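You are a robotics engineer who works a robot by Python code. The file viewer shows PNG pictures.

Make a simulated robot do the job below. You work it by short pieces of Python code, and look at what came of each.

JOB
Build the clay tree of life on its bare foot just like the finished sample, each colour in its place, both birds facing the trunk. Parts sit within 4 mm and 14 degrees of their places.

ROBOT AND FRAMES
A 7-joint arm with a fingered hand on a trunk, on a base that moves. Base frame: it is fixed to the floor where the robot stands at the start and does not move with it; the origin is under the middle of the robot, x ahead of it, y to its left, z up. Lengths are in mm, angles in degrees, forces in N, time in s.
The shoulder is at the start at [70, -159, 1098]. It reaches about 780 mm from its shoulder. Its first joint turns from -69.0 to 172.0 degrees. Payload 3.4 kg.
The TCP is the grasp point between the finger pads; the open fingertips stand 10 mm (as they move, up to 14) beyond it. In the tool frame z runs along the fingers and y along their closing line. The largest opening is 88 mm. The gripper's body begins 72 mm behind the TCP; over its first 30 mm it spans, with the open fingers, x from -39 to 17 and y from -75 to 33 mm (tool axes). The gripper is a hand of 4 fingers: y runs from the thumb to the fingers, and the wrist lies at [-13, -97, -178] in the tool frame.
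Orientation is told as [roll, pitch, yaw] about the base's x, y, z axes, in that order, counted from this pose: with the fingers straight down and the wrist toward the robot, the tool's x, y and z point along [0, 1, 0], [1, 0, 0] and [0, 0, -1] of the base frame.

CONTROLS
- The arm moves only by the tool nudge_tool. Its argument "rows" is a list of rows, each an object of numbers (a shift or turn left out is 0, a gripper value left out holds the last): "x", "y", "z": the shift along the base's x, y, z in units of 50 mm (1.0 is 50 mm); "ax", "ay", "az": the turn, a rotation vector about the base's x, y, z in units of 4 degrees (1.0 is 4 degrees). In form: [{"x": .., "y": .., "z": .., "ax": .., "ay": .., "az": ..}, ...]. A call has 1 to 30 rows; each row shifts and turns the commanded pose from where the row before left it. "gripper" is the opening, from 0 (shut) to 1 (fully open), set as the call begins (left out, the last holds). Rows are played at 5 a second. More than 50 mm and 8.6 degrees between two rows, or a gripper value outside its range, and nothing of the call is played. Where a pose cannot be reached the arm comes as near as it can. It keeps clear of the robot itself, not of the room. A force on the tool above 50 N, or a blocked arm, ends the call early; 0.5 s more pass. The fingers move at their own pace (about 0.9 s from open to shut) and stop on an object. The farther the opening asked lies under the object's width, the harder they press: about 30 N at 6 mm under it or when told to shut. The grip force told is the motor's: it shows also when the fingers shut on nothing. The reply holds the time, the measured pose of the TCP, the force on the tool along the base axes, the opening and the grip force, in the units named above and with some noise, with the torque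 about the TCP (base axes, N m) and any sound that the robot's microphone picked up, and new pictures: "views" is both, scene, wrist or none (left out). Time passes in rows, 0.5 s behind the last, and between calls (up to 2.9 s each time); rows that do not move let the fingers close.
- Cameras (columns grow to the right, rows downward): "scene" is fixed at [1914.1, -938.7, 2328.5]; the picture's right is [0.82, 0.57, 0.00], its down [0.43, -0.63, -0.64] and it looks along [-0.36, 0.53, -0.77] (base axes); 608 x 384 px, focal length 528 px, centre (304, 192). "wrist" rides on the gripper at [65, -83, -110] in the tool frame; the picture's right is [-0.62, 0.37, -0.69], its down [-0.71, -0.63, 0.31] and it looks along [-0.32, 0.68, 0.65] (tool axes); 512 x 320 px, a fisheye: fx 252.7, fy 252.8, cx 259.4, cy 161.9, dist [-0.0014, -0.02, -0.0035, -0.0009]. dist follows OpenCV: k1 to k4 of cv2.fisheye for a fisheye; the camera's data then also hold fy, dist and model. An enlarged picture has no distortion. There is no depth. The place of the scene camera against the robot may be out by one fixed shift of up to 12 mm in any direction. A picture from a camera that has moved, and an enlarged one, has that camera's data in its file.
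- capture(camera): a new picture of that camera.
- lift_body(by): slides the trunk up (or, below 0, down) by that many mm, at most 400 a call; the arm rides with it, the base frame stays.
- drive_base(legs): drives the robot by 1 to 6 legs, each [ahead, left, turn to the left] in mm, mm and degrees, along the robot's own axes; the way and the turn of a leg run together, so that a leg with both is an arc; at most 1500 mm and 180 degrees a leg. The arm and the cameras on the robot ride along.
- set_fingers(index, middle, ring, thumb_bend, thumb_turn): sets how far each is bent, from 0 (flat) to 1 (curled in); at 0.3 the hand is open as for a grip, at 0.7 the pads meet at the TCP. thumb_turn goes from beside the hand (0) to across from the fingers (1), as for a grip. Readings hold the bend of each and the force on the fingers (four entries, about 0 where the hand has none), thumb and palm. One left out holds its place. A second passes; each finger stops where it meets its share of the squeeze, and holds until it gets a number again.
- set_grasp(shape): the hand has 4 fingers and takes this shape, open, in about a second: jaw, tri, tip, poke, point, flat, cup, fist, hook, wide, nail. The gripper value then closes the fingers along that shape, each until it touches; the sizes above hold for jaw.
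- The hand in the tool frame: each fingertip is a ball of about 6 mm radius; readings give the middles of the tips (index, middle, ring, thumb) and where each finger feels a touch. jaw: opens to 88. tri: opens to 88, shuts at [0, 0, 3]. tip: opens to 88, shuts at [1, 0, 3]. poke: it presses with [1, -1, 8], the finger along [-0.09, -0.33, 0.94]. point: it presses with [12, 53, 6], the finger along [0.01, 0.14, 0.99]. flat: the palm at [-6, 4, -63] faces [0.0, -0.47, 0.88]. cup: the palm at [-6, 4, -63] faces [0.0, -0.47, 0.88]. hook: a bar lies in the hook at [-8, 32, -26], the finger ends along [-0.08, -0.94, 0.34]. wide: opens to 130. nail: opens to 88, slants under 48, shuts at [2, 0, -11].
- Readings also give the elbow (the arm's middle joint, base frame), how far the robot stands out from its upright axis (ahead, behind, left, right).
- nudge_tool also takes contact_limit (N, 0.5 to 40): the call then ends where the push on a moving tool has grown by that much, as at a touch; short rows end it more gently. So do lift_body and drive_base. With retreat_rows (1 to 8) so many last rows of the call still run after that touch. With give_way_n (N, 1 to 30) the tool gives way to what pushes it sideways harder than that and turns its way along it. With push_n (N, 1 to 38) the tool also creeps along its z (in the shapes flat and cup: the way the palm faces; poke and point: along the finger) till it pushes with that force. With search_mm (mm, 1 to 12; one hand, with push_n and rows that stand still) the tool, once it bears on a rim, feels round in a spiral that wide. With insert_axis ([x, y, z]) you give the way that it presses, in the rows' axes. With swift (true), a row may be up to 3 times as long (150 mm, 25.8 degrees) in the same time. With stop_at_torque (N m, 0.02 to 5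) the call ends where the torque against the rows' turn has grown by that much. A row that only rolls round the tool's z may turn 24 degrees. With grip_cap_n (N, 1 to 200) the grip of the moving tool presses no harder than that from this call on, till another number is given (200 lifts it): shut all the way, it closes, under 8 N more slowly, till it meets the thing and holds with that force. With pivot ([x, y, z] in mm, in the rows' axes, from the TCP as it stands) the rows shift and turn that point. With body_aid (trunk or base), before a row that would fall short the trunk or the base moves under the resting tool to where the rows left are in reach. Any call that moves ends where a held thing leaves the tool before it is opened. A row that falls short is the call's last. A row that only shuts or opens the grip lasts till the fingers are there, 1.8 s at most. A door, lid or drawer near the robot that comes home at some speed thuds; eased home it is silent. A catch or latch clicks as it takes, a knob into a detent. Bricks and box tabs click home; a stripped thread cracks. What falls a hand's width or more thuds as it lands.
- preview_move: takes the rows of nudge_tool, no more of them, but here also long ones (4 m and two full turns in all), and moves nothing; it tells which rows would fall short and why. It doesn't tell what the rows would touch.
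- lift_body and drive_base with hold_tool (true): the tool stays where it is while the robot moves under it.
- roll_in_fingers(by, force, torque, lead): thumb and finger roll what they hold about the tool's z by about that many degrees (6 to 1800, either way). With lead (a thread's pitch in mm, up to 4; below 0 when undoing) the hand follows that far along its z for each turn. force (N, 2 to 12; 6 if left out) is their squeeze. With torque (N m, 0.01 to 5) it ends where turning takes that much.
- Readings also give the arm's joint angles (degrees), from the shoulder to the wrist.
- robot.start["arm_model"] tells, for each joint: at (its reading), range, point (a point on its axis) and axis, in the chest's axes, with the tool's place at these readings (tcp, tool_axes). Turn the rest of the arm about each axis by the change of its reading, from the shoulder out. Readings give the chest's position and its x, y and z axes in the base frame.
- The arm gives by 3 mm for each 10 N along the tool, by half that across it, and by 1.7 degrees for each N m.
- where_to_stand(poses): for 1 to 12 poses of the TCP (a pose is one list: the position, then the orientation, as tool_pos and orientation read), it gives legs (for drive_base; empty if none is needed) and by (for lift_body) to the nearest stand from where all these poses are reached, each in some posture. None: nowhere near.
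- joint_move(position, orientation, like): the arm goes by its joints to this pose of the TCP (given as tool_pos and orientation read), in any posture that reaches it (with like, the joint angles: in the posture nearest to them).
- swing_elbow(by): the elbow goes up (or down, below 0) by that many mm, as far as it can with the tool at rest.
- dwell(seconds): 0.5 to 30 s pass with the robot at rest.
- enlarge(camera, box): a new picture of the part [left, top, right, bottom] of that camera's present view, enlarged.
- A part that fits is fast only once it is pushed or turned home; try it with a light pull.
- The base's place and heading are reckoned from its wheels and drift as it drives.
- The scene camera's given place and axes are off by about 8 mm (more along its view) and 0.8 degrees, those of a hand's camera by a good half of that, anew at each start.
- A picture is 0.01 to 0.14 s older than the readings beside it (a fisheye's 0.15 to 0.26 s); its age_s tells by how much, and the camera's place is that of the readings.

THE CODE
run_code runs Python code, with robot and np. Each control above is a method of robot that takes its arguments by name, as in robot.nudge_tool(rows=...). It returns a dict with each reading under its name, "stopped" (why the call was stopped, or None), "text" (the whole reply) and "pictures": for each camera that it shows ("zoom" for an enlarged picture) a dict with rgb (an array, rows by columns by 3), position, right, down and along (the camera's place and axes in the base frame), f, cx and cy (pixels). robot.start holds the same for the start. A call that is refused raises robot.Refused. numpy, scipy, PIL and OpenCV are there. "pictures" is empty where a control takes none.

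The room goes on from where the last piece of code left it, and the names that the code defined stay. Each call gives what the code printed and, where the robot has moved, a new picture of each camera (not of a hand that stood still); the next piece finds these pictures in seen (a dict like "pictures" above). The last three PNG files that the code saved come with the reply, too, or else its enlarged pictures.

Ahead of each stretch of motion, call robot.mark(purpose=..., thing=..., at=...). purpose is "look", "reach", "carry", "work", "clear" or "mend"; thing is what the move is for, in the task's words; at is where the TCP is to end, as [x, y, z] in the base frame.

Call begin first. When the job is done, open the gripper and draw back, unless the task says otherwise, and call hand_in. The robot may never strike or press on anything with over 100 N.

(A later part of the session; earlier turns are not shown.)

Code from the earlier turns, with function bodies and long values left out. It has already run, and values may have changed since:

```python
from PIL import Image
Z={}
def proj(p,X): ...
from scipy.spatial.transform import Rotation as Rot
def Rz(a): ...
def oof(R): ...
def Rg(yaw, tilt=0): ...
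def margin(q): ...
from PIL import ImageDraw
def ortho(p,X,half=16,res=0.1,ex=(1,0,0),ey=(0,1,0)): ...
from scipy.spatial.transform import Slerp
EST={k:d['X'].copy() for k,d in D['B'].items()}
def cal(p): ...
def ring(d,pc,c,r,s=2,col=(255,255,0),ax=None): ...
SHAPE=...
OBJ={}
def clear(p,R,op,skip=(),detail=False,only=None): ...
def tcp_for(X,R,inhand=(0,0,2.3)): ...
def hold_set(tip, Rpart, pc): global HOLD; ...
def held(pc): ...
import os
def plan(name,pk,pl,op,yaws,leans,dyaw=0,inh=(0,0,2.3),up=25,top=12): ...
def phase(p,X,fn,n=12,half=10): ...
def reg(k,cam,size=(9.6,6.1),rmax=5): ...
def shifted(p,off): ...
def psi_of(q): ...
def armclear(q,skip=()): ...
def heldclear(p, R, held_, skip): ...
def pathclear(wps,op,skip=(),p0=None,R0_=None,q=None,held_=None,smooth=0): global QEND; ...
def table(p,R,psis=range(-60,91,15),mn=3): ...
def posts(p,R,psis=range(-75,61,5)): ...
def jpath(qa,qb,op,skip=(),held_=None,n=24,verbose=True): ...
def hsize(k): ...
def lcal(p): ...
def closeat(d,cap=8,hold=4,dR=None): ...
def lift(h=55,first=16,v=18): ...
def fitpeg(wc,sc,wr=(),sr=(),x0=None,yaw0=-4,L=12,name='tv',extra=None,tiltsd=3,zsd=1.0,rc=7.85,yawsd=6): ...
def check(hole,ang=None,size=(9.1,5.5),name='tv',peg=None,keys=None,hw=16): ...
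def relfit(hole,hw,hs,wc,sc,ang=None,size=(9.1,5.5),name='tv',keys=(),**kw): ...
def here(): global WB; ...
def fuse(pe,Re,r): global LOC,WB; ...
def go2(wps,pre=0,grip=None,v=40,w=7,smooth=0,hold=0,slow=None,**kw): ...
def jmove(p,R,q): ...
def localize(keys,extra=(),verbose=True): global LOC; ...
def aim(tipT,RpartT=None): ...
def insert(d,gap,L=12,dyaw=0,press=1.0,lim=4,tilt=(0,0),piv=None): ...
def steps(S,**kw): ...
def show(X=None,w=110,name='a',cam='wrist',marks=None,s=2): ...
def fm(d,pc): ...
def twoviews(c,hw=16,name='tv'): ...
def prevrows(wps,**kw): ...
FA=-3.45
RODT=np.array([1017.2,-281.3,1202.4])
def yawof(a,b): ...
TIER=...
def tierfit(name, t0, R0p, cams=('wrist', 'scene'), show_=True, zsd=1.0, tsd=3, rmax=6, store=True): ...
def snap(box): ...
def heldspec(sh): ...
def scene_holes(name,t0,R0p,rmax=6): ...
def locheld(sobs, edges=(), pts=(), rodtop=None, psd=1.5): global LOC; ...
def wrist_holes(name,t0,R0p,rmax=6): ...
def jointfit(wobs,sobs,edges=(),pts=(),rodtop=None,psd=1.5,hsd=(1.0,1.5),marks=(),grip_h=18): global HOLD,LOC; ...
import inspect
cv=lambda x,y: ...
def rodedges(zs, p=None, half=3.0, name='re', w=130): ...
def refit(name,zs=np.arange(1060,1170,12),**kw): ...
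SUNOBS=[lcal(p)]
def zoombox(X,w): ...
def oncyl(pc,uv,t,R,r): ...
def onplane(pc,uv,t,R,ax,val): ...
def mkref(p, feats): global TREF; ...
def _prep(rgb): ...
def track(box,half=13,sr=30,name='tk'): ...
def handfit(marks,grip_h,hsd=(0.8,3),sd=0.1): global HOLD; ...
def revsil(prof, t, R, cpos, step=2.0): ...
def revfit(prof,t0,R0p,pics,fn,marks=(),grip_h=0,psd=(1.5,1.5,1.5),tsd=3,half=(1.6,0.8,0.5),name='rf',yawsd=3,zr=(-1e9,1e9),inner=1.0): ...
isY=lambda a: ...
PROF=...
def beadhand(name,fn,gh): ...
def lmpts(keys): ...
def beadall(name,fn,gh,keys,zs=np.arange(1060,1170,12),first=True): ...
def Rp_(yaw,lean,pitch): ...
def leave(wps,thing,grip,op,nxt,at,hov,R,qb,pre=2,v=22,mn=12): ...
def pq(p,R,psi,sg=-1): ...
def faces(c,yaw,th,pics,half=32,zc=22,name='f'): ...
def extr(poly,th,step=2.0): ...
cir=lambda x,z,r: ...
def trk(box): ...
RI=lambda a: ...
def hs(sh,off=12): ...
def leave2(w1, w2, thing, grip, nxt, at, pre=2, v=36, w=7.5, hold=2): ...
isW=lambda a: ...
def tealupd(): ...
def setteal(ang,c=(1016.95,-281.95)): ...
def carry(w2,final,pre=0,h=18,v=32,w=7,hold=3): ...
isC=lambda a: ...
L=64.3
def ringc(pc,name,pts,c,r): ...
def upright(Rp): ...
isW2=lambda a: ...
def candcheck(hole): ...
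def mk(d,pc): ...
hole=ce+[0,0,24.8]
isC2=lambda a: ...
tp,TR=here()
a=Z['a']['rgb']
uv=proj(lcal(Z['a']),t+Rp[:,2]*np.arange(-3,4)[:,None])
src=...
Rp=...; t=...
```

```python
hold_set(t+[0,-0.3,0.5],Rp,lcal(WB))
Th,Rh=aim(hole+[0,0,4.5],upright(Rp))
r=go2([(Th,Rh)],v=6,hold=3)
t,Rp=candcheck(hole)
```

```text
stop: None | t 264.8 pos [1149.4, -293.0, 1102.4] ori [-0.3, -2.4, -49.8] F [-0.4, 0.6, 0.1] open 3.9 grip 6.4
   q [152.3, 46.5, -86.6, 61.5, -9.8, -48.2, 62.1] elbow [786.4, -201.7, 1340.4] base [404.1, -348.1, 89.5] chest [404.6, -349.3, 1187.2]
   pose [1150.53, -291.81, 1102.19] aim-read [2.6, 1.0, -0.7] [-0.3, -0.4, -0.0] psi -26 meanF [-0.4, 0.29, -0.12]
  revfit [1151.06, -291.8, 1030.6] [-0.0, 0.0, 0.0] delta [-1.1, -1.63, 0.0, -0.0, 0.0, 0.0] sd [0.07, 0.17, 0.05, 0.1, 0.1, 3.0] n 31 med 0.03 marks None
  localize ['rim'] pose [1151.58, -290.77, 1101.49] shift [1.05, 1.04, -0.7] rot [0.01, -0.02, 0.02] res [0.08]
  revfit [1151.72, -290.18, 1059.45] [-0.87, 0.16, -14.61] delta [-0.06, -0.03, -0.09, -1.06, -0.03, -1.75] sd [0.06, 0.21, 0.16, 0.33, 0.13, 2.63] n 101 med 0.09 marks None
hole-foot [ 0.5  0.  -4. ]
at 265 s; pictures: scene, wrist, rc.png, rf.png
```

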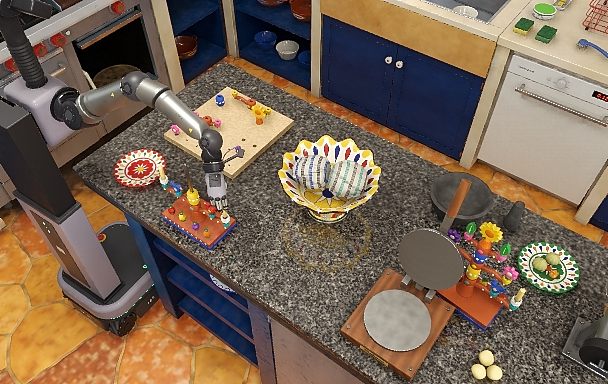

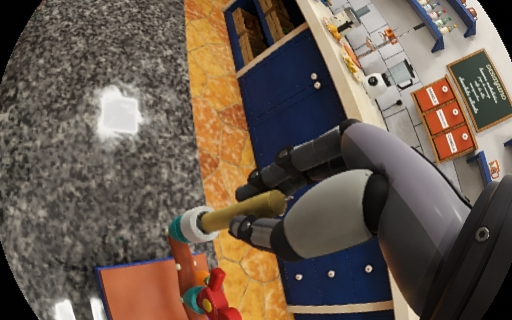

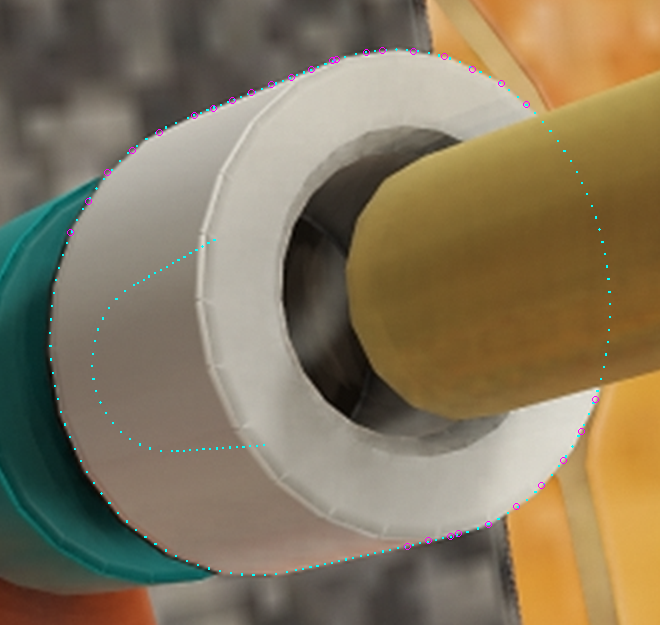

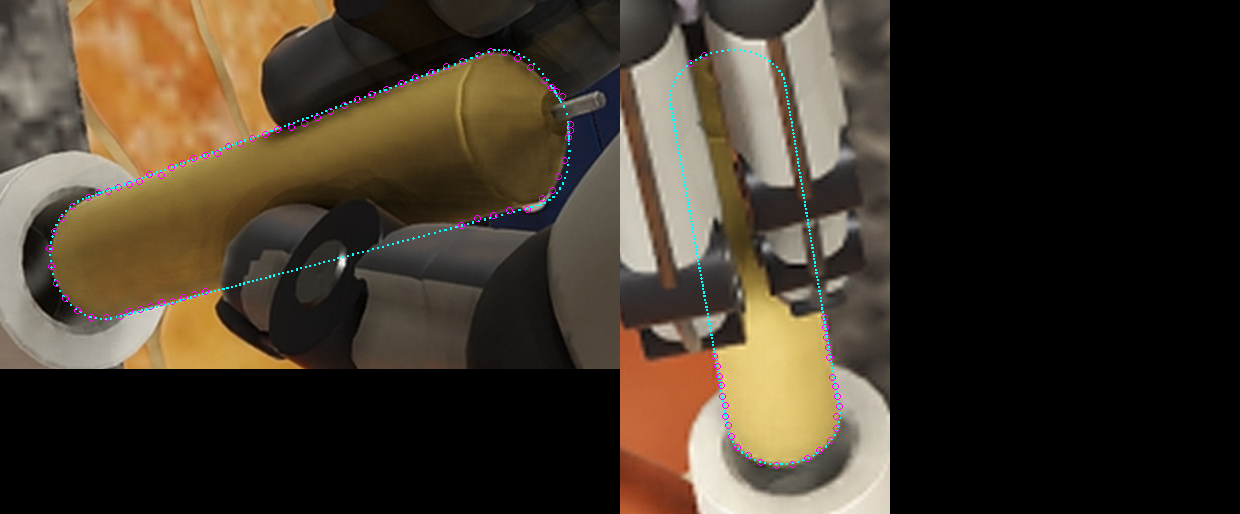

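```python
d=hole-t
r=insert((0.4,0.0),4.2,L=14.2,press=0.8,lim=3)
t,Rp=held(lcal(WB));print(t-hole)
show(hole+[0,0,15],w=50,name='b',cam='scene');show(hole+[0,0,15],w=130,name='a')
```

```text
stop: None | t 267.4 pos [1150.6, -292.6, 1083.7] ori [-0.3, -2.4, -49.8] F [0.0, -0.1, 0.6] open 4.2 grip 6.7
   q [150.6, 47.6, -85.4, 62.7, -9.7, -45.8, 63.4] elbow [787.0, -199.8, 1328.8] base [404.1, -348.1, 89.5] chest [404.4, -349.3, 1187.2]
   pose [1151.37, -291.17, 1082.82] aim-read [1.3, 0.9, -1.2] [-0.0, 0.2, -0.0] psi -26 meanF [0.41, -0.1, -0.13]
   moved [-0.2, -0.4, -18.7] of [0.4, 0.0, -19.2]
[ -0.5  -0.4 -14.6]
at 267 s; pictures: scene, wrist, b.png, a.png
```

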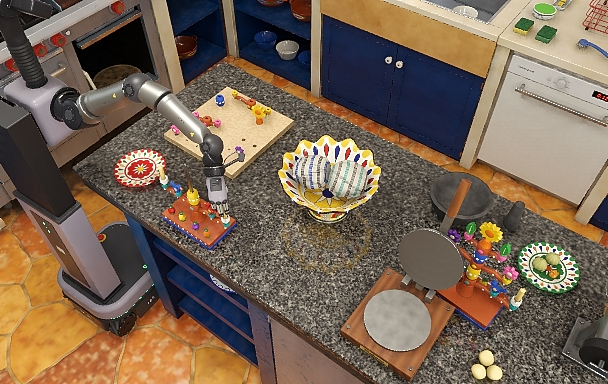

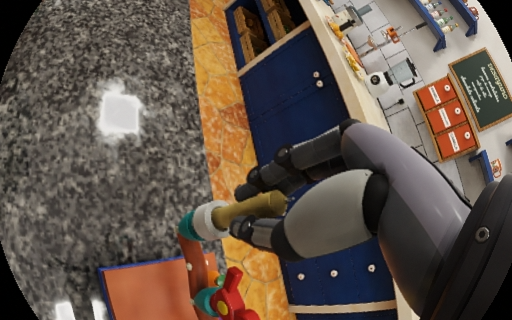

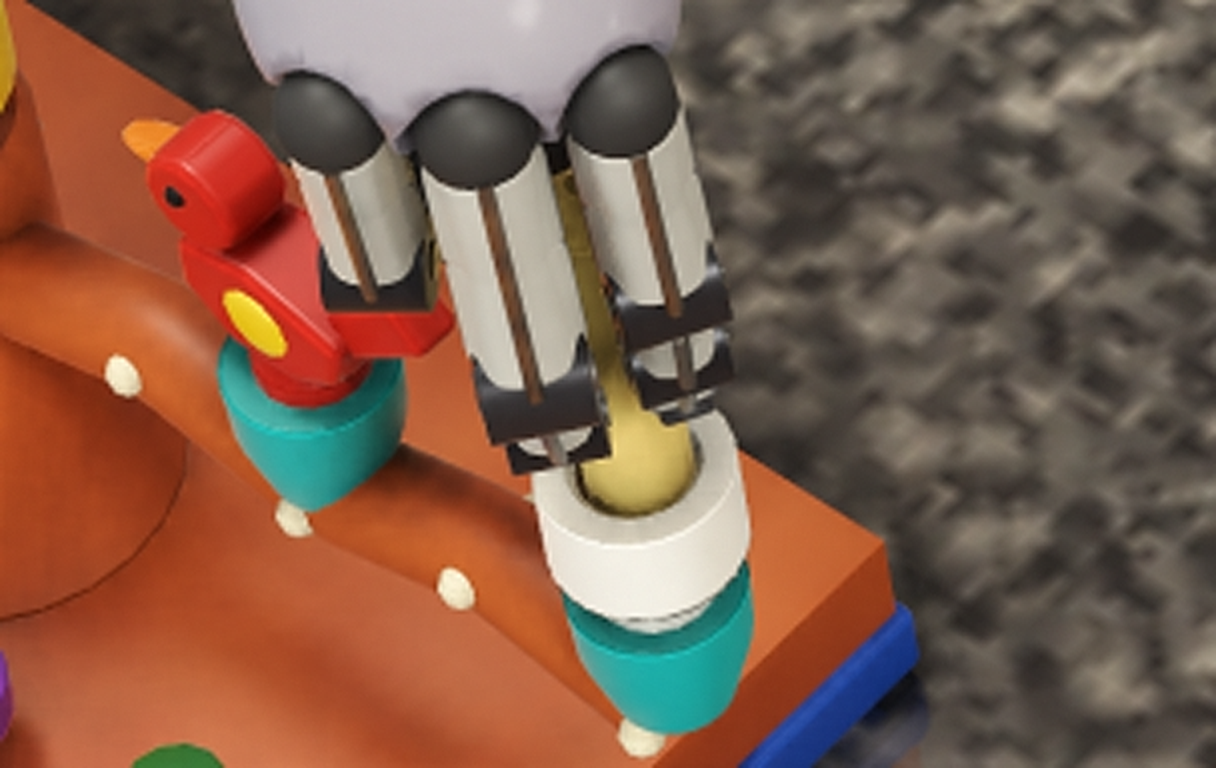

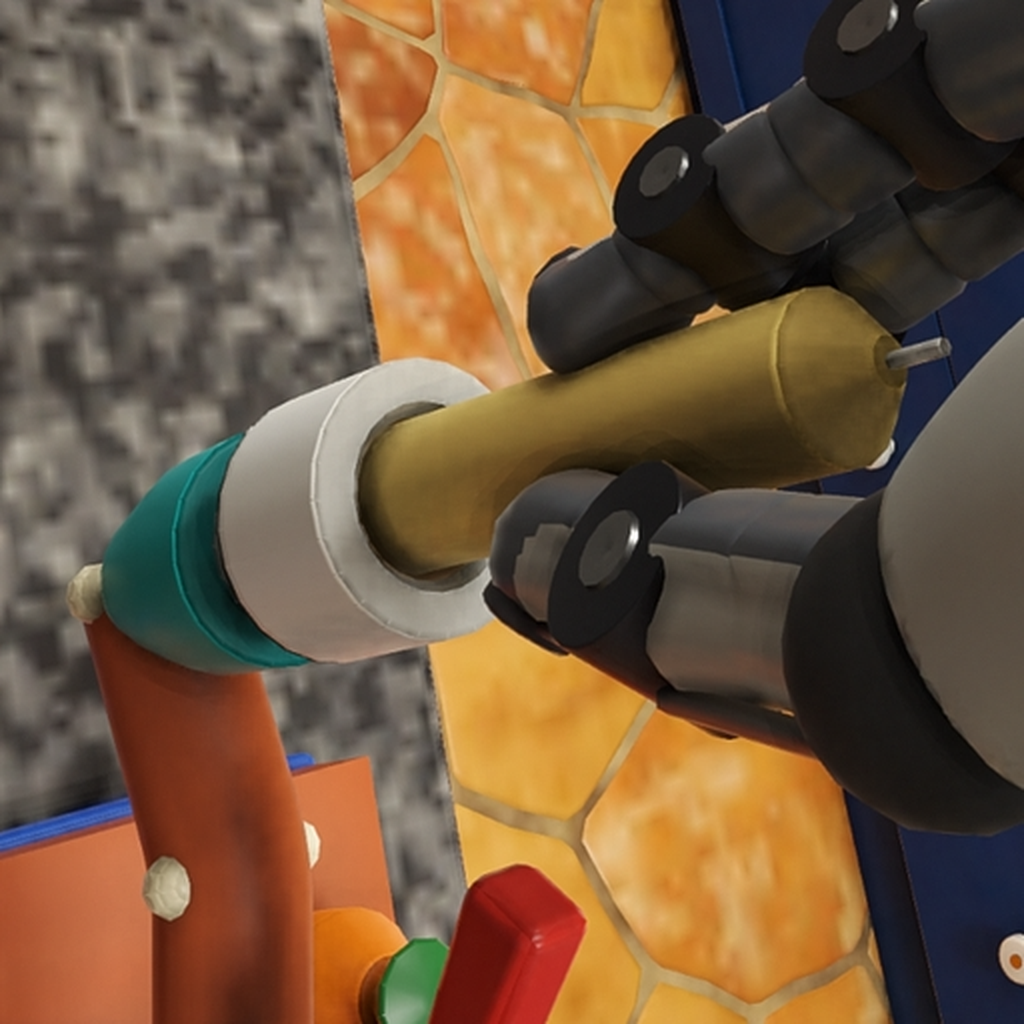

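```python
OBJ['cand2']=('cand',hole+[0,0,3.5],0);HE=hole.copy()
Y0=OBJ['yel'][1].copy();ZY=1026.4+54.8
pk=Y0+[0,0,19];pl=np.array([1017.0,-281.7,ZY+19])
plan('yel',pk,pl,44,list(range(-80,-44,5))+list(range(45,131,10)),(23,27,32,38),dyaw=0.5,up=125,top=24)
```

```text
yel [11.6, -45, 38, 22.9, 'sun', 14.3, 'beadY', 34, 29]
yel [10.8, -45, 32, 21.2, 'sun', 14.8, 'foot', 27, 29]
yel [10.1, -50, 38, 24.8, 'sun', 14.2, 'beadY', 25, 31]
yel [7.3, -45, 27, 20.0, 'sun', 14.8, 'foot', 18, 30]
yel [6.4, -50, 32, 23.9, 'sun', 14.7, 'beadY', 16, 31]
yel [4.7, -55, 38, 26.1, 'sun', 14.2, 'beadY', 12, 32]
yel [4.5, 75, 23, 8.8, 'sun', 9.5, 'foot', 37, 11]
yel [4.4, 65, 23, 8.7, 'sun', 9.0, 'foot', 47, 11]
yel [3.9, 45, 23, 6.5, 'sun', 8.5, 'foot', 46, 10]
yel [3.8, 55, 23, 8.1, 'sun', 8.7, 'foot', 48, 9]
yel [2.1, -45, 23, 19.3, 'sun', 9.5, 'foot', 5, 31]
yel [-2.1, 85, 23, 4.1, 'sun', 9.0, 'foot', 23, -5]
yel [-39.6, 125, 38, 18.5, 'sun', 14.4, 'beadY', -99, -99]
yel [-39.6, 125, 32, 16.2, 'sun', 14.9, 'beadY', -99, -99]
yel [-39.6, 125, 27, 15.6, 'sun', 14.6, 'foot', -99, -99]
yel [-39.6, 125, 23, 15.9, 'sun', 9.1, 'foot', -99, -99]
yel [-39.6, 115, 38, 3.7, 'sun', 14.4, 'beadY', -99, -99]
yel [-39.6, 115, 32, 4.0, 'sun', 14.9, 'beadY', -99, -99]
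yel [-39.6, 115, 27, 6.0, 'sun', 14.2, 'foot', -99, -99]
yel [-39.6, 115, 23, 8.3, 'sun', 8.8, 'foot', -99, -99]
yel [-39.6, 105, 23, 4.0, 'sun', 8.6, 'foot', -99, -99]
yel [-39.6, 95, 23, 3.3, 'sun', 8.7, 'foot', -99, -99]
yel [-39.6, -50, 27, 22.3, 'sun', 14.7, 'foot', -99, 32]
yel [-39.6, -50, 23, 21.1, 'sun', 9.2, 'foot', -99, 32]
at 267 s; pictures: none, as the robot has not moved
```

```python
sy=SHAPE['yel'];print([(x,float(sy[np.abs(sy[:,0]-x)<1.6,2].min().round()),float(sy[np.abs(sy[:,0]-x)<1.6,2].max().round()),float(sy[np.abs(sy[:,0]-x)<1.6,1].max().round())) for x in range(20,100,6) if (np.abs(sy[:,0]-x)<1.6).any()])
SHAPE['yelBr']=sy[np.abs(sy[:,0])>18.5];OBJ['_b']=('yelBr',Y0,OBJ['yel'][2])
for y,l in[(-48,32),(-50,34),(-52,36),(-55,38),(-55,42),(-58,44),(-60,48)]:
  for h in(19,21):
    R=Rg(y,l);T=tcp_for(Y0+[0,0,h],R,(-0.8,0.3,2.6))
    print(y,l,h,'br closed',clear(T,R,27,only=['_b'])[0],'open',clear(T,R,44,only=['_b'])[0],clear(T,R,44,['yel','_b']),[(psi,round(margin(q)),round(q[3])) for q,psi in posts(T,R,[-45,-30,-15,0]) if q[5]<0 and q[0]>60])
del OBJ['_b']
p=show(Y0+[0,0,15],w=70,name='b',cam='scene')
```

```text
[(20, 2.0, 24.0, 7.0), (26, 2.0, 24.0, 7.0), (32, 2.0, 24.0, 7.0), (38, 2.0, 24.0, 7.0), (44, 2.0, 24.0, 7.0), (50, 2.0, 24.0, 7.0), (56, 2.0, 24.0, 7.0), (62, 2.0, 24.0, 7.0), (68, 2.0, 24.0, 7.0), (74, 2.0, 24.0, 7.0), (80, 2.0, 34.0, 8.0), (86, 2.0, 34.0, 8.0), (92, 4.0, 34.0, 11.0), (98, 12.0, 34.0, 8.0)]
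-48 32 19 br closed -1.8 open 3.5 (np.float64(11.3), 'tray') [(-45, 21, 36), (-30, 21, 36), (-15, 20, 36), (0, 17, 36)]
-48 32 21 br closed -0.5 open 4.2 (np.float64(13.2), 'tray') [(-45, 21, 36), (-30, 21, 36), (-15, 21, 36), (0, 17, 36)]
-50 34 19 br closed -0.9 open 4.4 (np.float64(11.1), 'tray') [(-45, 19, 34), (-30, 19, 34), (-15, 17, 34), (0, 14, 34)]
-50 34 21 br closed 0.3 open 5.1 (np.float64(13.1), 'tray') [(-45, 20, 35), (-30, 20, 35), (-15, 17, 35), (0, 14, 35)]
-52 36 19 br closed -0.1 open 5.3 (np.float64(11.0), 'tray') [(-45, 18, 33), (-30, 18, 33), (-15, 15, 33), (0, 12, 33)]
-52 36 21 br closed 1.0 open 6.0 (np.float64(13.0), 'tray') [(-45, 18, 33), (-30, 18, 33), (-15, 15, 33), (0, 12, 33)]
-55 38 19 br closed 1.1 open 6.7 (np.float64(10.8), 'tray') [(-45, 11, 26), (-30, 11, 26), (-15, 11, 26), (0, 10, 26)]
-55 38 21 br closed 2.1 open 7.3 (np.float64(12.8), 'tray') [(-45, 12, 27), (-30, 12, 27), (-15, 12, 27), (0, 10, 27)]
-55 42 19 br closed 1.6 open 7.0 (np.float64(10.5), 'tray') [(-45, 14, 33), (-30, 10, 33), (-15, 6, 33)]
-55 42 21 br closed 2.6 open 7.7 (np.float64(12.4), 'tray') [(-45, 14, 33), (-30, 10, 33), (-15, 6, 33)]
-58 44 19 br closed 2.8 open 8.2 (np.float64(10.4), 'tray') [(-45, 10, 25), (-30, 8, 25), (-15, 5, 25)]
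-58 44 21 br closed 3.7 open 8.9 (np.float64(12.4), 'tray') [(-45, 10, 25), (-30, 8, 25), (-15, 5, 25)]
-60 48 19 br closed 3.9 open 9.2 (np.float64(10.0), 'tray') [(-45, 5, 20)]
-60 48 21 br closed 4.8 open 9.8 (np.float64(12.0), 'tray') [(-45, 6, 21)]
at 267 s; pictures: b.png
```

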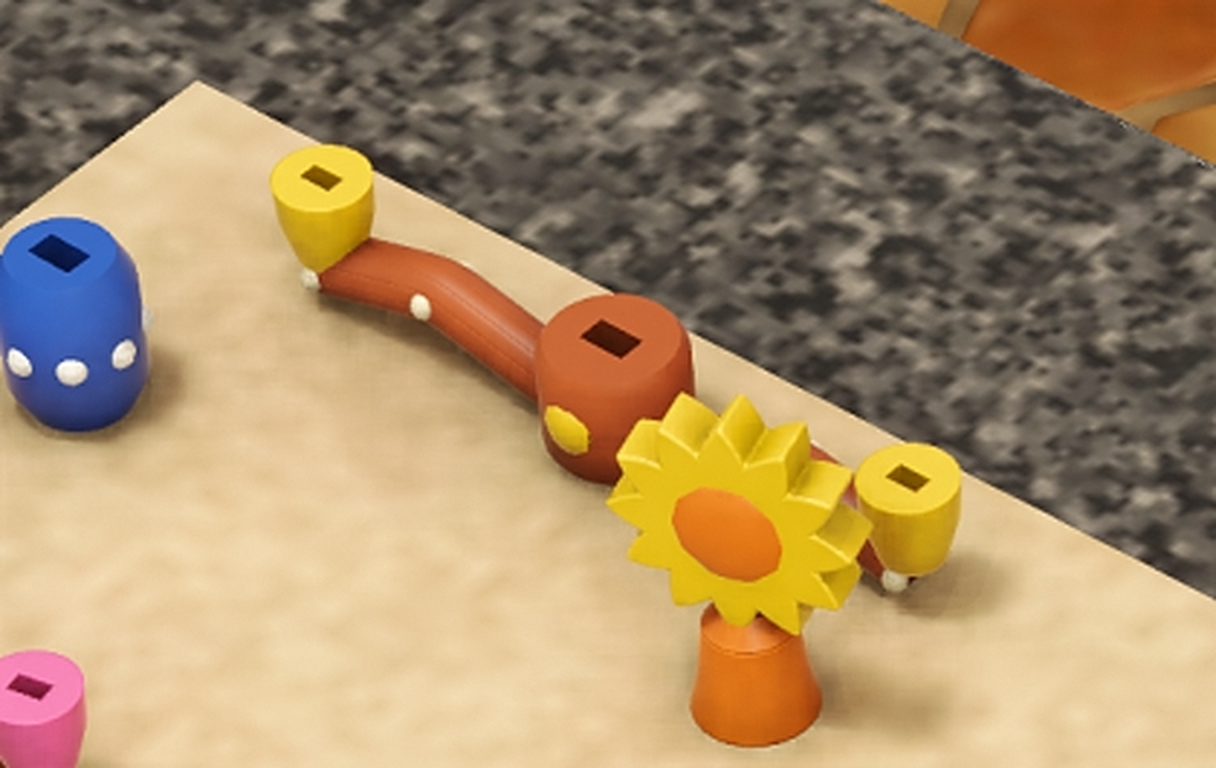

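```python
ps=cal(Z['b']);ex=Rz(-3.93)@[1,0,0];X=Y0+ex*-45+[0,0,18]
im=Image.fromarray(ortho(ps,X,60,0.1,ex,np.array([0,0,1.])));d=ImageDraw.Draw(im);N=im.width
for a in range(-100,11,10):
    for z in range(-10,51,5):
        u=(N-1)/2+(a+45)*10;v=(N-1)/2-(z-18)*10;d.line([(u-3,v),(u+3,v)],fill=(0,255,255));d.line([(u,v-3),(u,v+3)],fill=(0,255,255))
        if a==-100:d.text((u+5,v-5),str(z),fill=(255,255,255),stroke_width=1,stroke_fill=(0,0,0))
    d.text((u,900),str(a),fill=(255,255,255),stroke_width=1,stroke_fill=(0,0,0))
im.crop((0,250,1200,950)).save('f.png')
sb=SHAPE['branchT'];print([(x,float(sb[np.abs(sb[:,0]-x)<1.6,2].min().round()),float(sb[np.abs(sb[:,0]-x)<1.6,2].max().round()),float(sb[np.abs(sb[:,0]-x)<1.6,1].max().round())) for x in range(20,60,4) if (np.abs(sb[:,0]-x)<1.6).any()])
```

```text
[(20, 2.0, 24.0, 7.0), (24, 2.0, 24.0, 7.0), (28, 2.0, 24.0, 7.0), (32, 2.0, 24.0, 7.0), (36, 2.0, 24.0, 7.0), (40, 2.0, 24.0, 7.0), (44, 2.0, 24.0, 7.0), (48, 2.0, 24.0, 7.0), (52, 2.0, 24.0, 7.0), (56, 2.0, 24.0, 7.0)]
at 267 s; pictures: f.png
```

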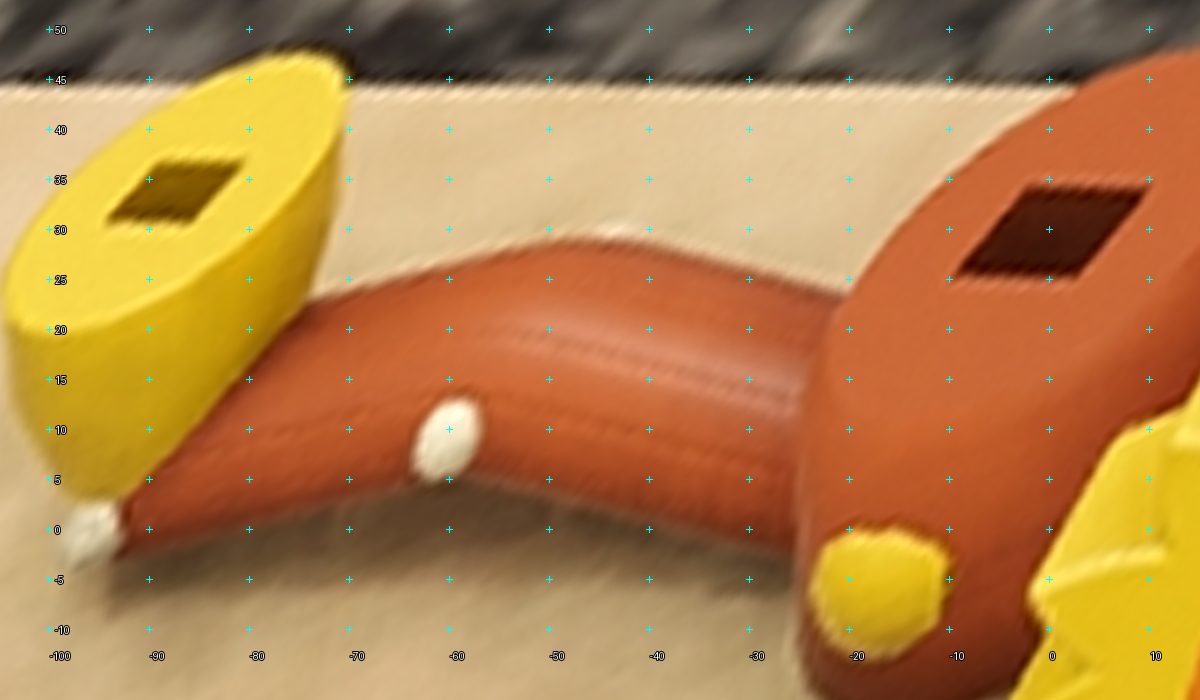

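```python
def tube(xs,zs,r):
    return np.array([(s*x,r*np.cos(a),np.interp(x,xs,zs)+r*np.sin(a)) for s in(-1,1) for x in np.arange(xs[0],xs[-1],2) for a in np.arange(16)*np.pi/8])
cupP=np.array([(r_*np.cos(a),r_*np.sin(a),z) for z,r_ in[(12,6),(16,9),(20,11),(26,12.5),(30,13),(34,13),(34,7)] for a in np.arange(16)*np.pi/8])
hubP=np.array([(r_*np.cos(a),r_*np.sin(a),z) for z,r_ in[(0,16),(3,17),(6,18),(10,18),(14,18),(18,18),(22,18),(26,17),(30,16),(30,10)] for a in np.arange(32)*np.pi/16])
SHAPE['yelBr']=np.r_[tube([17,25,52,88],[9,10.7,17,9],8.4),cupP+[88,0,0],cupP-[88,0,0]];SHAPE['yel']=np.r_[SHAPE['yelBr'],hubP]
OBJ['_b']=('yelBr',Y0,OBJ['yel'][2])
for y,l in[(-42,27),(-45,27),(-45,30),(-48,32),(-50,34),(-52,36)]:
  for h in(18,19.5):
    R=Rg(y,l);T=tcp_for(Y0+[0,0,h],R,(-0.8,0.3,2.6))
    print(y,l,h,'br closed',clear(T,R,27,only=['_b'])[0],'open',clear(T,R,44,only=['_b'])[0],clear(T,R,44,['yel','_b']),[(psi,round(margin(q)),round(q[3])) for q,psi in posts(T,R,[-45,-30,-15,0]) if q[5]<0 and q[0]>60])
del OBJ['_b']
```

```text
-42 27 18 br closed -1.1 open 0.8 (np.float64(10.8), 'tray') [(-45, 23, 39), (-30, 24, 39), (-15, 24, 39), (0, 24, 39)]
-42 27 19.5 br closed 0.1 open 1.9 (np.float64(12.3), 'tray') [(-45, 23, 39), (-30, 24, 39), (-15, 24, 39), (0, 24, 39)]
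-45 27 18 br closed -0.4 open 2.0 (np.float64(10.7), 'tray') [(-45, 18, 33), (-30, 18, 33), (-15, 18, 33), (0, 18, 33)]
-45 27 19.5 br closed 0.7 open 2.9 (np.float64(12.2), 'tray') [(-45, 18, 33), (-30, 18, 33), (-15, 18, 33), (0, 18, 33)]
-45 30 18 br closed -0.0 open 2.4 (np.float64(10.5), 'tray') [(-45, 22, 39), (-30, 24, 39), (-15, 24, 39), (0, 20, 39)]
-45 30 19.5 br closed 1.1 open 3.3 (np.float64(11.9), 'tray') [(-45, 22, 39), (-30, 24, 39), (-15, 24, 39), (0, 20, 39)]
-48 32 18 br closed 0.9 open 3.8 (np.float64(10.3), 'tray') [(-45, 21, 36), (-30, 21, 36), (-15, 20, 36), (0, 17, 36)]
-48 32 19.5 br closed 2.0 open 4.7 (np.float64(11.8), 'tray') [(-45, 21, 36), (-30, 21, 36), (-15, 20, 36), (0, 17, 36)]
-50 34 18 br closed 1.4 open 4.7 (np.float64(10.2), 'tray') [(-45, 19, 34), (-30, 19, 34), (-15, 17, 34), (0, 14, 34)]
-50 34 19.5 br closed 2.7 open 5.6 (np.float64(11.6), 'tray') [(-45, 20, 35), (-30, 20, 35), (-15, 17, 35), (0, 14, 35)]
-52 36 18 br closed 2.0 open 5.7 (np.float64(10.0), 'tray') [(-45, 17, 32), (-30, 17, 32), (-15, 15, 32), (0, 12, 32)]
-52 36 19.5 br closed 3.4 open 6.5 (np.float64(11.5), 'tray') [(-45, 18, 33), (-30, 18, 33), (-15, 15, 33), (0, 12, 33)]
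at 267 s; pictures: none, as the robot has not moved
```

```python
tp,TR=here();pk=Y0+[0,0,19];Rk=Rg(-50,34);Tk=tcp_for(pk,Rk,(-0.8,0.3,2.6));hov=Tk-Rk[:,2]*45+[0,0,16]
sl=Slerp([0,1],Rot.from_matrix([TR,Rk]))
w1=[(tp+[0,0,55],TR)];w2=[(tp+[-10,60,66],RI(0.04)),(np.array([960,0,1130]),RI(0.5)),(hov+[0,-55,45],RI(0.95)),(hov,Rk)]
print(clear(tp,TR,44,[],detail=True))
pathclear(w1+w2,44,[]);prevrows(w1+w2+[(Tk,Rk)],v=38,w=7.5,smooth=1)
```

```text
{'cand2': np.float64(14.2), 'cup1': np.float64(20.5), 'birdR': np.float64(23.4), 'foot': np.float64(37.2)}
hand [(14.2, 'cand2', [1151.0, -291.0, 1097.0]), (14.3, 'cand2', [1151.0, -291.0, 1110.0])] 
arm (50, 'foot', [1151.0, -291.0, 1097.0]) margin (1, np.float64(0.0)) maxerr 0.0 end q [ 99. -13. -63.  52.  17. -65. 135.] psi -64
22 rows: every row is in reach
at 267 s; pictures: scene, wrist
```

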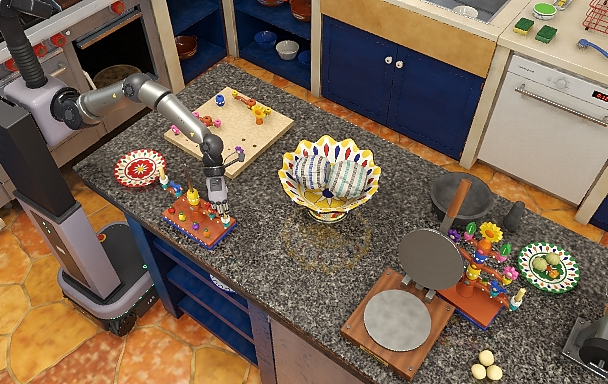

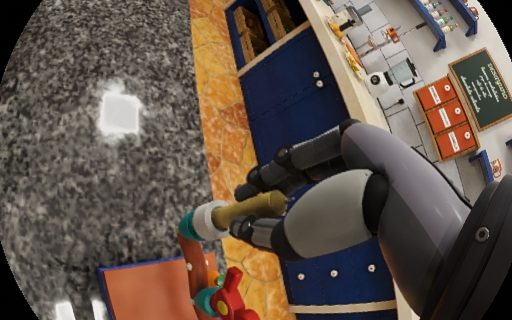

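```python
wps=[(tp+[0,0,50],TR),(tp+[-10,60,75],RI(0.04))]
pathclear(wps,44,[]);qa=QEND.copy()
for psi in(-40,-30,-20):
    q=pq(hov,Rk,psi);print(q.round(),margin(q).round());jpath(qa,q,44)
```

```text
hand [(14.2, 'cand2', [1151.0, -291.0, 1096.0]), (14.2, 'cand2', [1151.0, -291.0, 1109.0])] 
arm (49, 'foot', [1151.0, -291.0, 1096.0]) margin (17, np.float64(0.0)) maxerr 0.0 end q [147.  42. -84.  55.  -5. -58.  62.] psi -30
[108.  -7. -40.  52.  -9. -65. 146.] 16.0
joint path: hand (25.5, 'sun', [862.0, 228.0, 1061.0]) arm (125, 'foot') held None dev 133 zmin 1022 zmax 1200 max tilt 34 dq [-39. -48.  44.  -3.  -5.  -6.  84.]
[110.  -3. -31.  52. -20. -66. 151.] 20.0
joint path: hand (22.5, 'sun', [862.0, 227.0, 1058.0]) arm (125, 'foot') held None dev 124 zmin 1022 zmax 1189 max tilt 34 dq [-37. -45.  53.  -3. -16.  -7.  88.]
[112.   1. -22.  52. -31. -68. 155.] 17.0
joint path: hand (19.3, 'sun', [863.0, 225.0, 1054.0]) arm (125, 'foot') held None dev 114 zmin 1022 zmax 1178 max tilt 34 dq [-35. -40.  62.  -3. -27.  -9.  93.]
at 267 s; pictures: none, as the robot has not moved
```

```python
hov=Tk-Rk[:,2]*45+[0,0,30]
r=leave(wps,'candle',44/88,44,'yellow tier',Tk,hov,Rk,pq(hov,Rk,-32),v=22,mn=25)
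localize(['yelW','yelH','yelE','beadB','pinkH','pinkE'])
t,Rp=tierfit('yel',Y0,Rz(OBJ['yel'][2]),store=False,zsd=0.3,tsd=0.3)
p=show(np.array([908,205,990.]),w=110,name='sunB');SUNOBS+=[lcal(p)]
def mk(d,pc): ring(d,pc,HE,12.9);ring(d,pc,HE+[0,0,L-15],7,col=(0,255,255))
show(HE+[-15,0,15],w=55,name='b',cam='scene',marks=mk);os.remove('m.png')
```

```text
stop: None | t 271.1 pos [1140.3, -230.7, 1157.2] ori [1.2, -2.5, -50.0] F [0.4, 0.1, 0.3] open 43.8 grip 0.1
   q [148.7, 40.3, -83.2, 56.8, -7.7, -57.8, 63.8] elbow [768.6, -181.5, 1351.1] base [404.1, -348.1, 89.5] chest [404.6, -349.3, 1187.2]
   pose [1140.88, -231.12, 1157.47] aim-read [1.1, -0.1, 0.8] [-0.0, 0.2, 0.2] psi -28 meanF None
joint path: hand (35.0, 'sun', [862.0, 226.0, 1072.0]) arm (128, 'foot') held None dev 125 zmin 1036 zmax 1199 max tilt 34 dq [-37. -44.  50.  -4. -10.  -8.  85.]
stop: None | t 274.1 pos [812.9, 242.8, 1036.7] ori [34.0, 0.0, -50.2] F [-1.6, 0.6, 0.2] open 43.8 grip 0.0
   q [111.4, -5.1, -34.9, 53.4, -16.0, -65.9, 147.7] elbow [557.2, -11.3, 1267.9] base [404.1, -348.1, 89.6] chest [403.1, -348.6, 1187.6]
   pose [812.7, 243.77, 1036.05] aim-read [-0.3, -0.2, -0.7] [0.0, -0.0, 0.1] psi -34 meanF None
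  localize ['yelH', 'yelE'] pose [812.22, 244.51, 1035.92] shift [-0.48, 0.74, -0.13] rot [-0.0, -0.01, 0.01] res [0.08, 0.04]
tier yel [832.64, 260.13, 946.77] rpy [-0.0, 0.07, -4.01] delta [0.0, 0.01, -0.03, 0.0, 0.07, -0.08] sd [0.19, 0.24, 0.22, 0.3, 0.18, 0.16]
    [('yelHw', 0.06), ('yelHs', 0.08), ('yelEw', 0.06), ('yelEs', 0.12)] [('yelHw', np.float64(-0.1)), ('yelHs', np.float64(-0.0)), ('yelEw', np.float64(-0.4)), ('yelEs', np.float64(-0.4))]
at 274 s; pictures: scene, wrist, sunB.png, b.png
```

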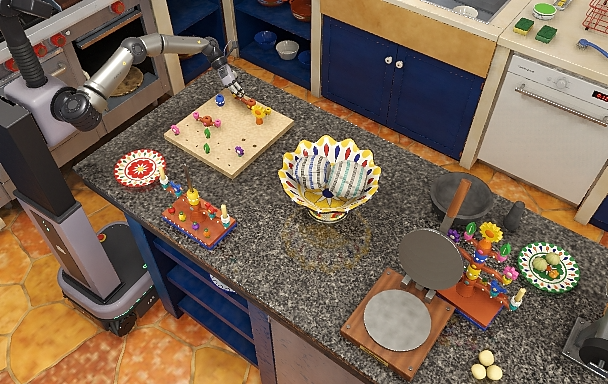

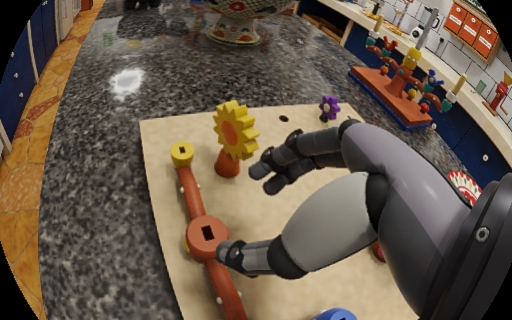

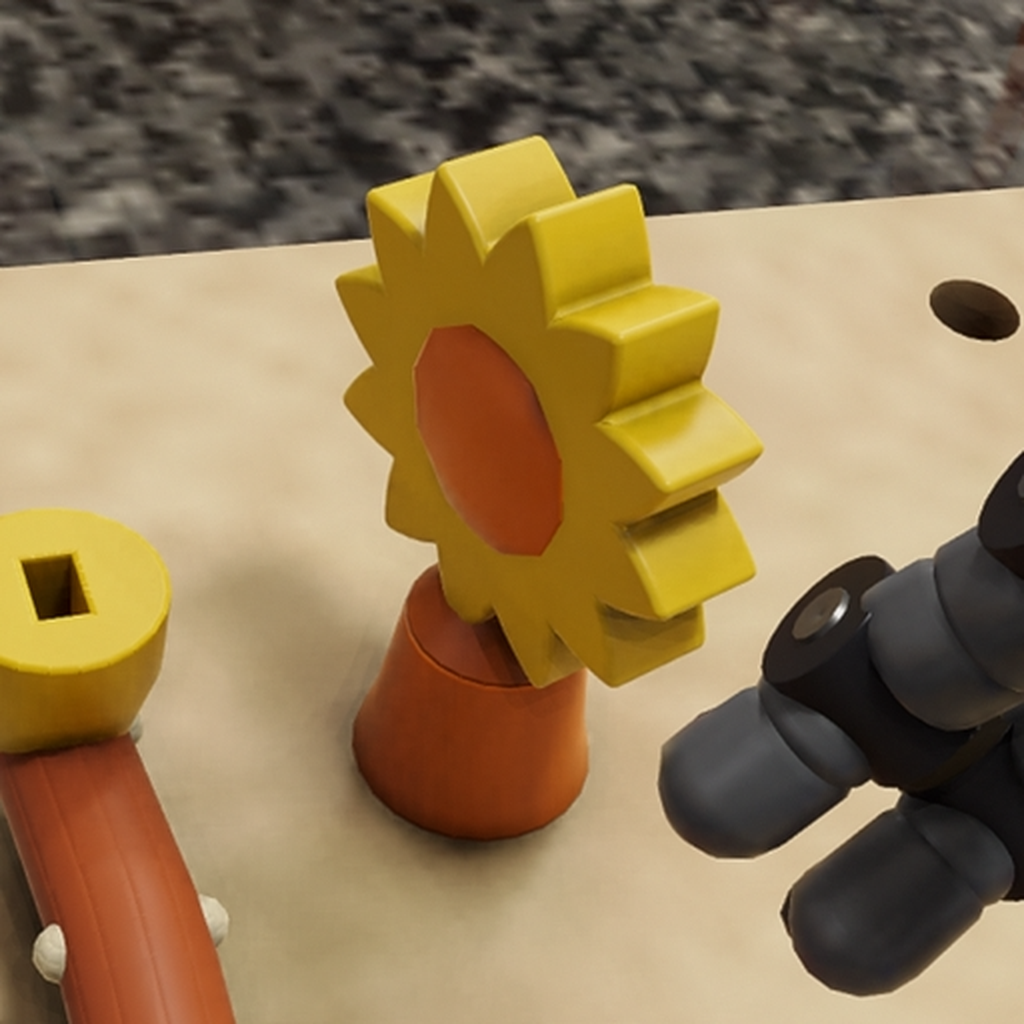

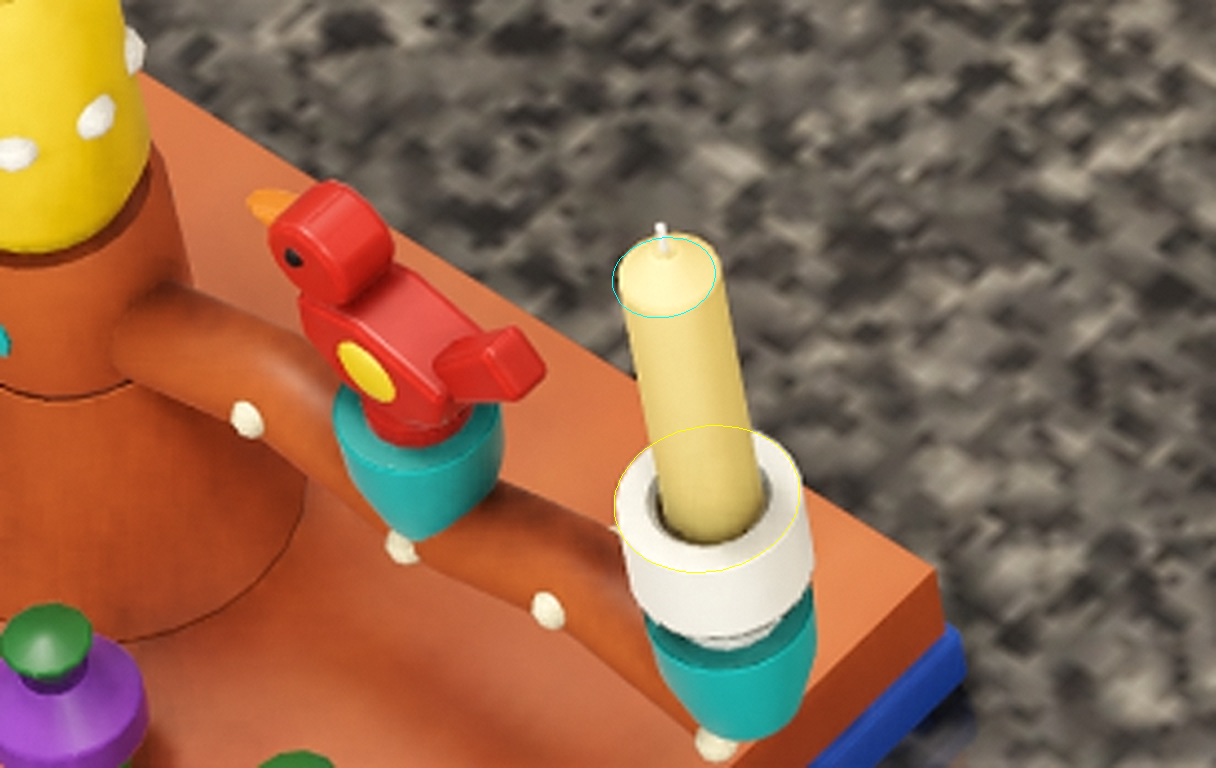

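```python
OBJ['yel']=('yel',Y0,-4.0)
Tk=tcp_for(pk,Rk,(-0.8,0.0,2.6))
wps=[(Tk+[-4,-4,30],Rk),(Tk,Rk)]
pathclear(wps,44,['tray'])
if prevrows(wps,v=15):
    r=go2(wps,v=15,hold=2,grip=46/88)
    localize(['yelW','yelH','yelE']);tp,TR=here();print('in hand',TR.T@(pk-tp))
    show(pk,w=140,name='a');show(pk,w=50,name='b',cam='scene')
```

```text
hand [(3.7, 'yel', [832.0, 260.0, 968.0]), (5.6, 'yel', [830.0, 258.0, 980.0])] 
arm (84, 'beadB', [832.0, 260.0, 968.0]) margin (20, np.float64(0.0)) maxerr 0.0 end q [ 96.   2. -35.  35. -14. -69. 149.] psi -35
6 rows: every row is in reach
stop: None | t 275.7 pos [832.5, 259.7, 969.2] ori [34.0, 0.0, -50.2] F [0.1, 0.2, 0.6] open 45.5 grip 0.2
   q [97.3, 1.8, -34.9, 36.1, -15.2, -68.2, 149.3] elbow [592.1, -0.2, 1197.4] base [404.1, -348.1, 89.6] chest [403.2, -348.5, 1187.6]
   pose [832.41, 259.81, 968.76] aim-read [-0.9, -0.4, -0.8] [0.0, 0.0, 0.1] psi -35 meanF [-0.13, 0.04, -0.31]
  localize ['yelH', 'yelE'] pose [832.27, 259.22, 970.05] shift [-0.14, -0.59, 1.28] rot [0.06, -0.03, 0.01] res [0.09, 0.1]
in hand [-1.7 -0.5  4. ]
at 276 s; pictures: scene, wrist, a.png, b.png
```

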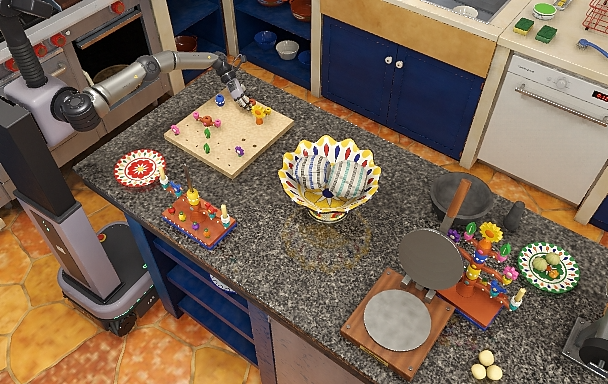

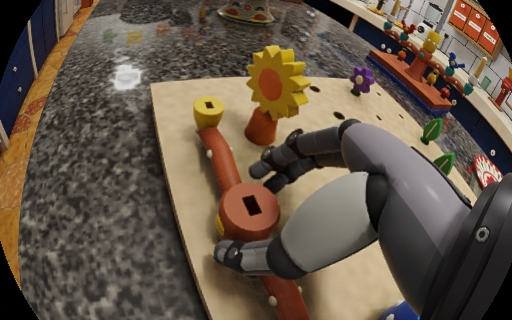

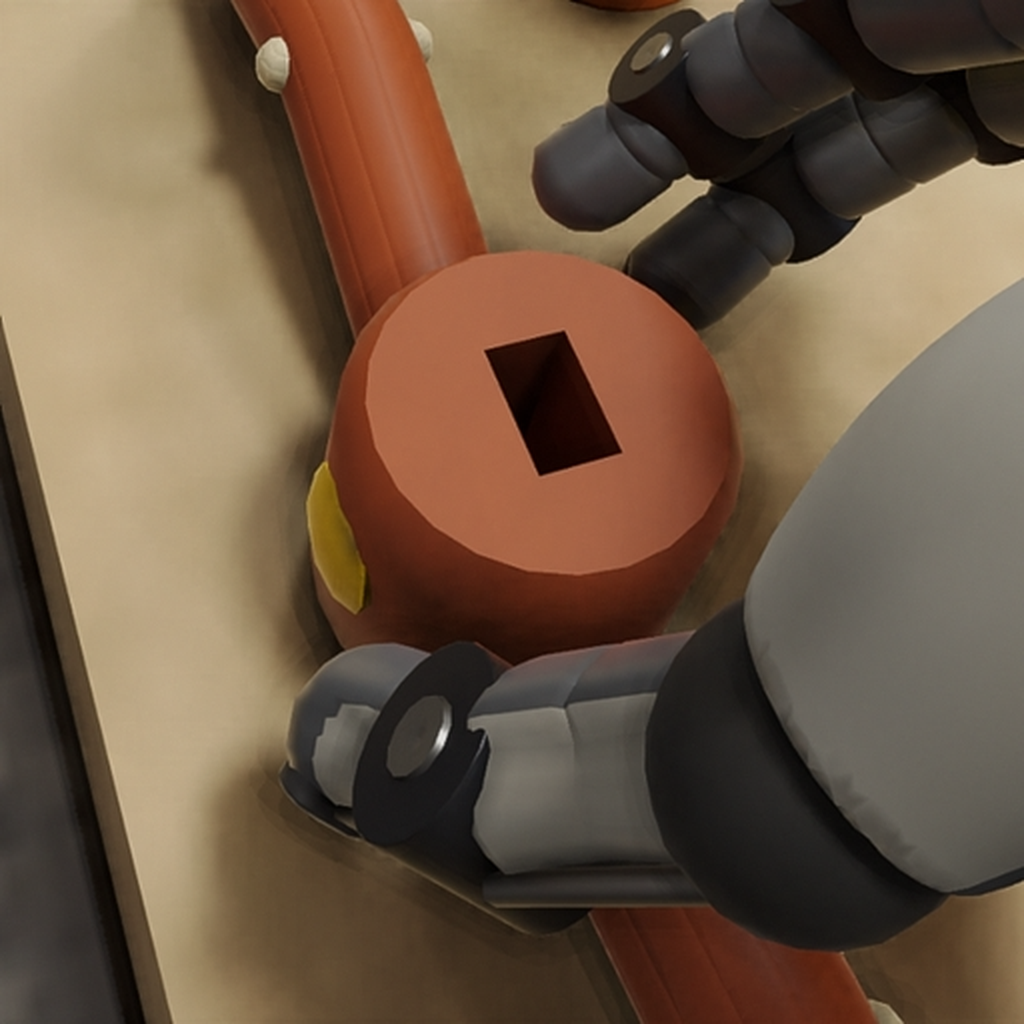

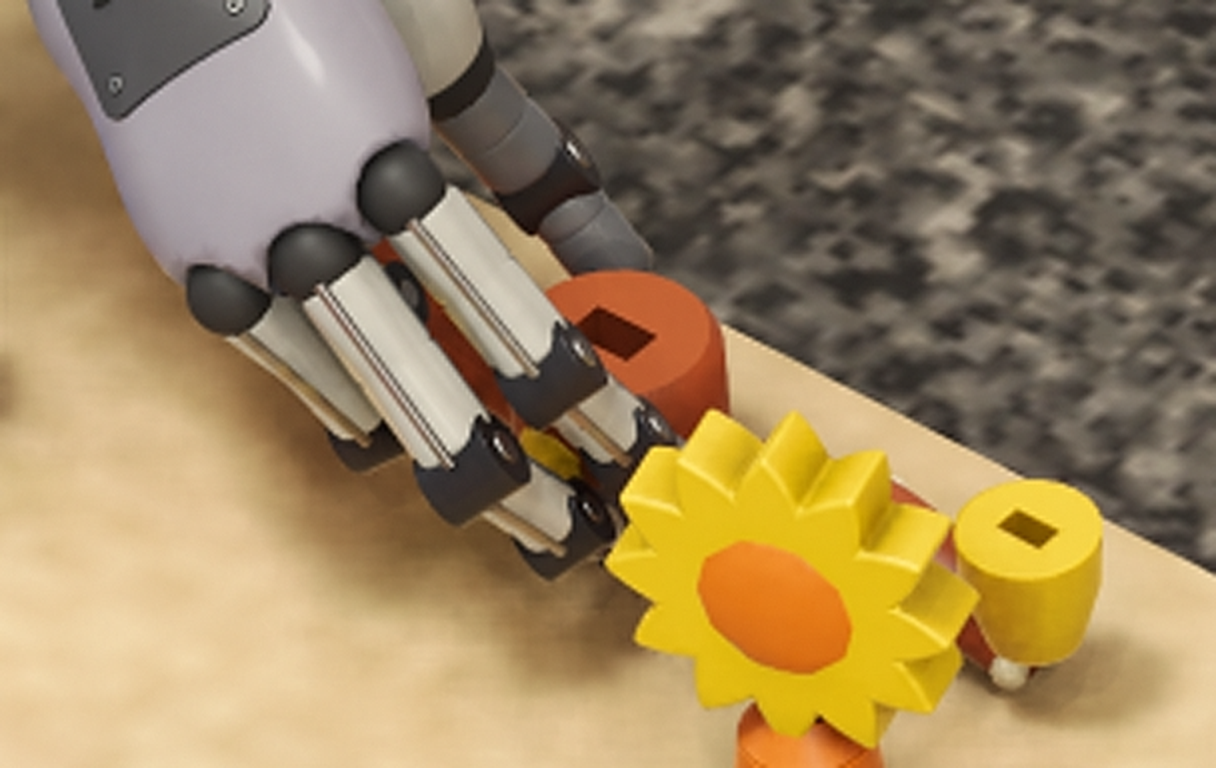

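```python
r=closeat(TR@[-0.8,-0.4,1.2],cap=18,hold=5)
t,Rp=tierfit('yel',Y0,Rz(-4),cams=('scene',),store=False,zsd=0.2,tsd=0.3)
for k,x in TIER['yel'].items():EST[k]=t+Rp@[x,0,30 if x==0 else 34]
localize(['yelW','yelH','yelE','t_frO','t_frR']);hold_set(t,Rp,lcal(WB))
BOX=zoombox(pk,150);REF=snap(BOX);Z['a']=REF;Image.fromarray(REF['rgb']).resize((1024,1024),Image.LANCZOS).save('a.png');os.remove('m.png');REFL=lcal(REF);REFP=(t,Rp)
tp,TR=here();Th,Rh=aim(RODT+[0,0,16],Rz(FA));print(Th,oof(Rh))
sl=Slerp([0,1],Rot.from_matrix([TR,Rh]))
wps=[(tp+[-4,-2,60],TR),(tp+[-5,-15,125],TR),(np.array([900,30,1200]),RI(0.5)),(Th+[-25,80,18],RI(0.95)),(Th+[0,0,12],Rh)]
pathclear(wps,28,['yel'],held_=heldspec('yel'));prevrows(wps,v=34,w=7.5,smooth=1)
```

```text
stop: None | t 277.5 pos [832.0, 259.6, 968.9] ori [34.0, 0.0, -50.2] F [0.2, -0.7, 0.1] open 27.0 grip 18.0
   q [97.3, 1.7, -34.9, 36.3, -15.2, -68.1, 149.3] elbow [586.6, -1.5, 1198.2] base [404.1, -348.1, 89.6] chest [403.3, -348.4, 1187.6]
   pose [832.13, 259.79, 968.69] aim-read [-0.2, -0.6, -0.2] [-0.0, -0.1, 0.1] psi -35 meanF [-0.07, -0.17, 0.18]
[8.9, 8.1, 0.0, 0.0, 16.8, 0.0] [[7.4, 19.1, 2.7], [-7.4, 19.5, 3.3], [-21.6, -6.4, -52.5], [0.4, -21.6, 2.1]]
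tier yel [831.25, 259.97, 946.8] rpy [0.0, -0.01, -4.63] delta [-1.38, -0.15, 0.0, -0.0, -0.01, -0.63] sd [0.79, 3.54, 0.2, 0.3, 0.3, 2.34]
    [('yelEs', 0.02)] [('yelEs', np.float64(-0.7))]
  localize ['yelH', 'yelE', 't_frO', 't_frR'] pose [831.43, 259.25, 968.6] shift [-0.7, -0.54, -0.08] rot [-0.03, -0.1, -0.11] res [0.28, 0.23, 0.09, 0.1]
[1017.4 -282.  1240.2] [ 33.9   0.1 -48.8]
hand [(24.9, 'tray', [831.0, 259.0, 982.0]), (29.0, 'sun', [830.0, 258.0, 996.0])] 
arm (97, 'beadB', [831.0, 259.0, 982.0]) margin (0, np.float64(0.0)) maxerr 2.9 end q [170.  -0. -96. 111.   5. -22.  54.] psi -12
held [(15.6, 'tray', [831.0, 259.0, 982.0]), (27.4, 'foot', [1013.0, -269.0, 1253.0])]
23 rows: every row is in reach
at 277 s; pictures: scene, wrist, a.png
```

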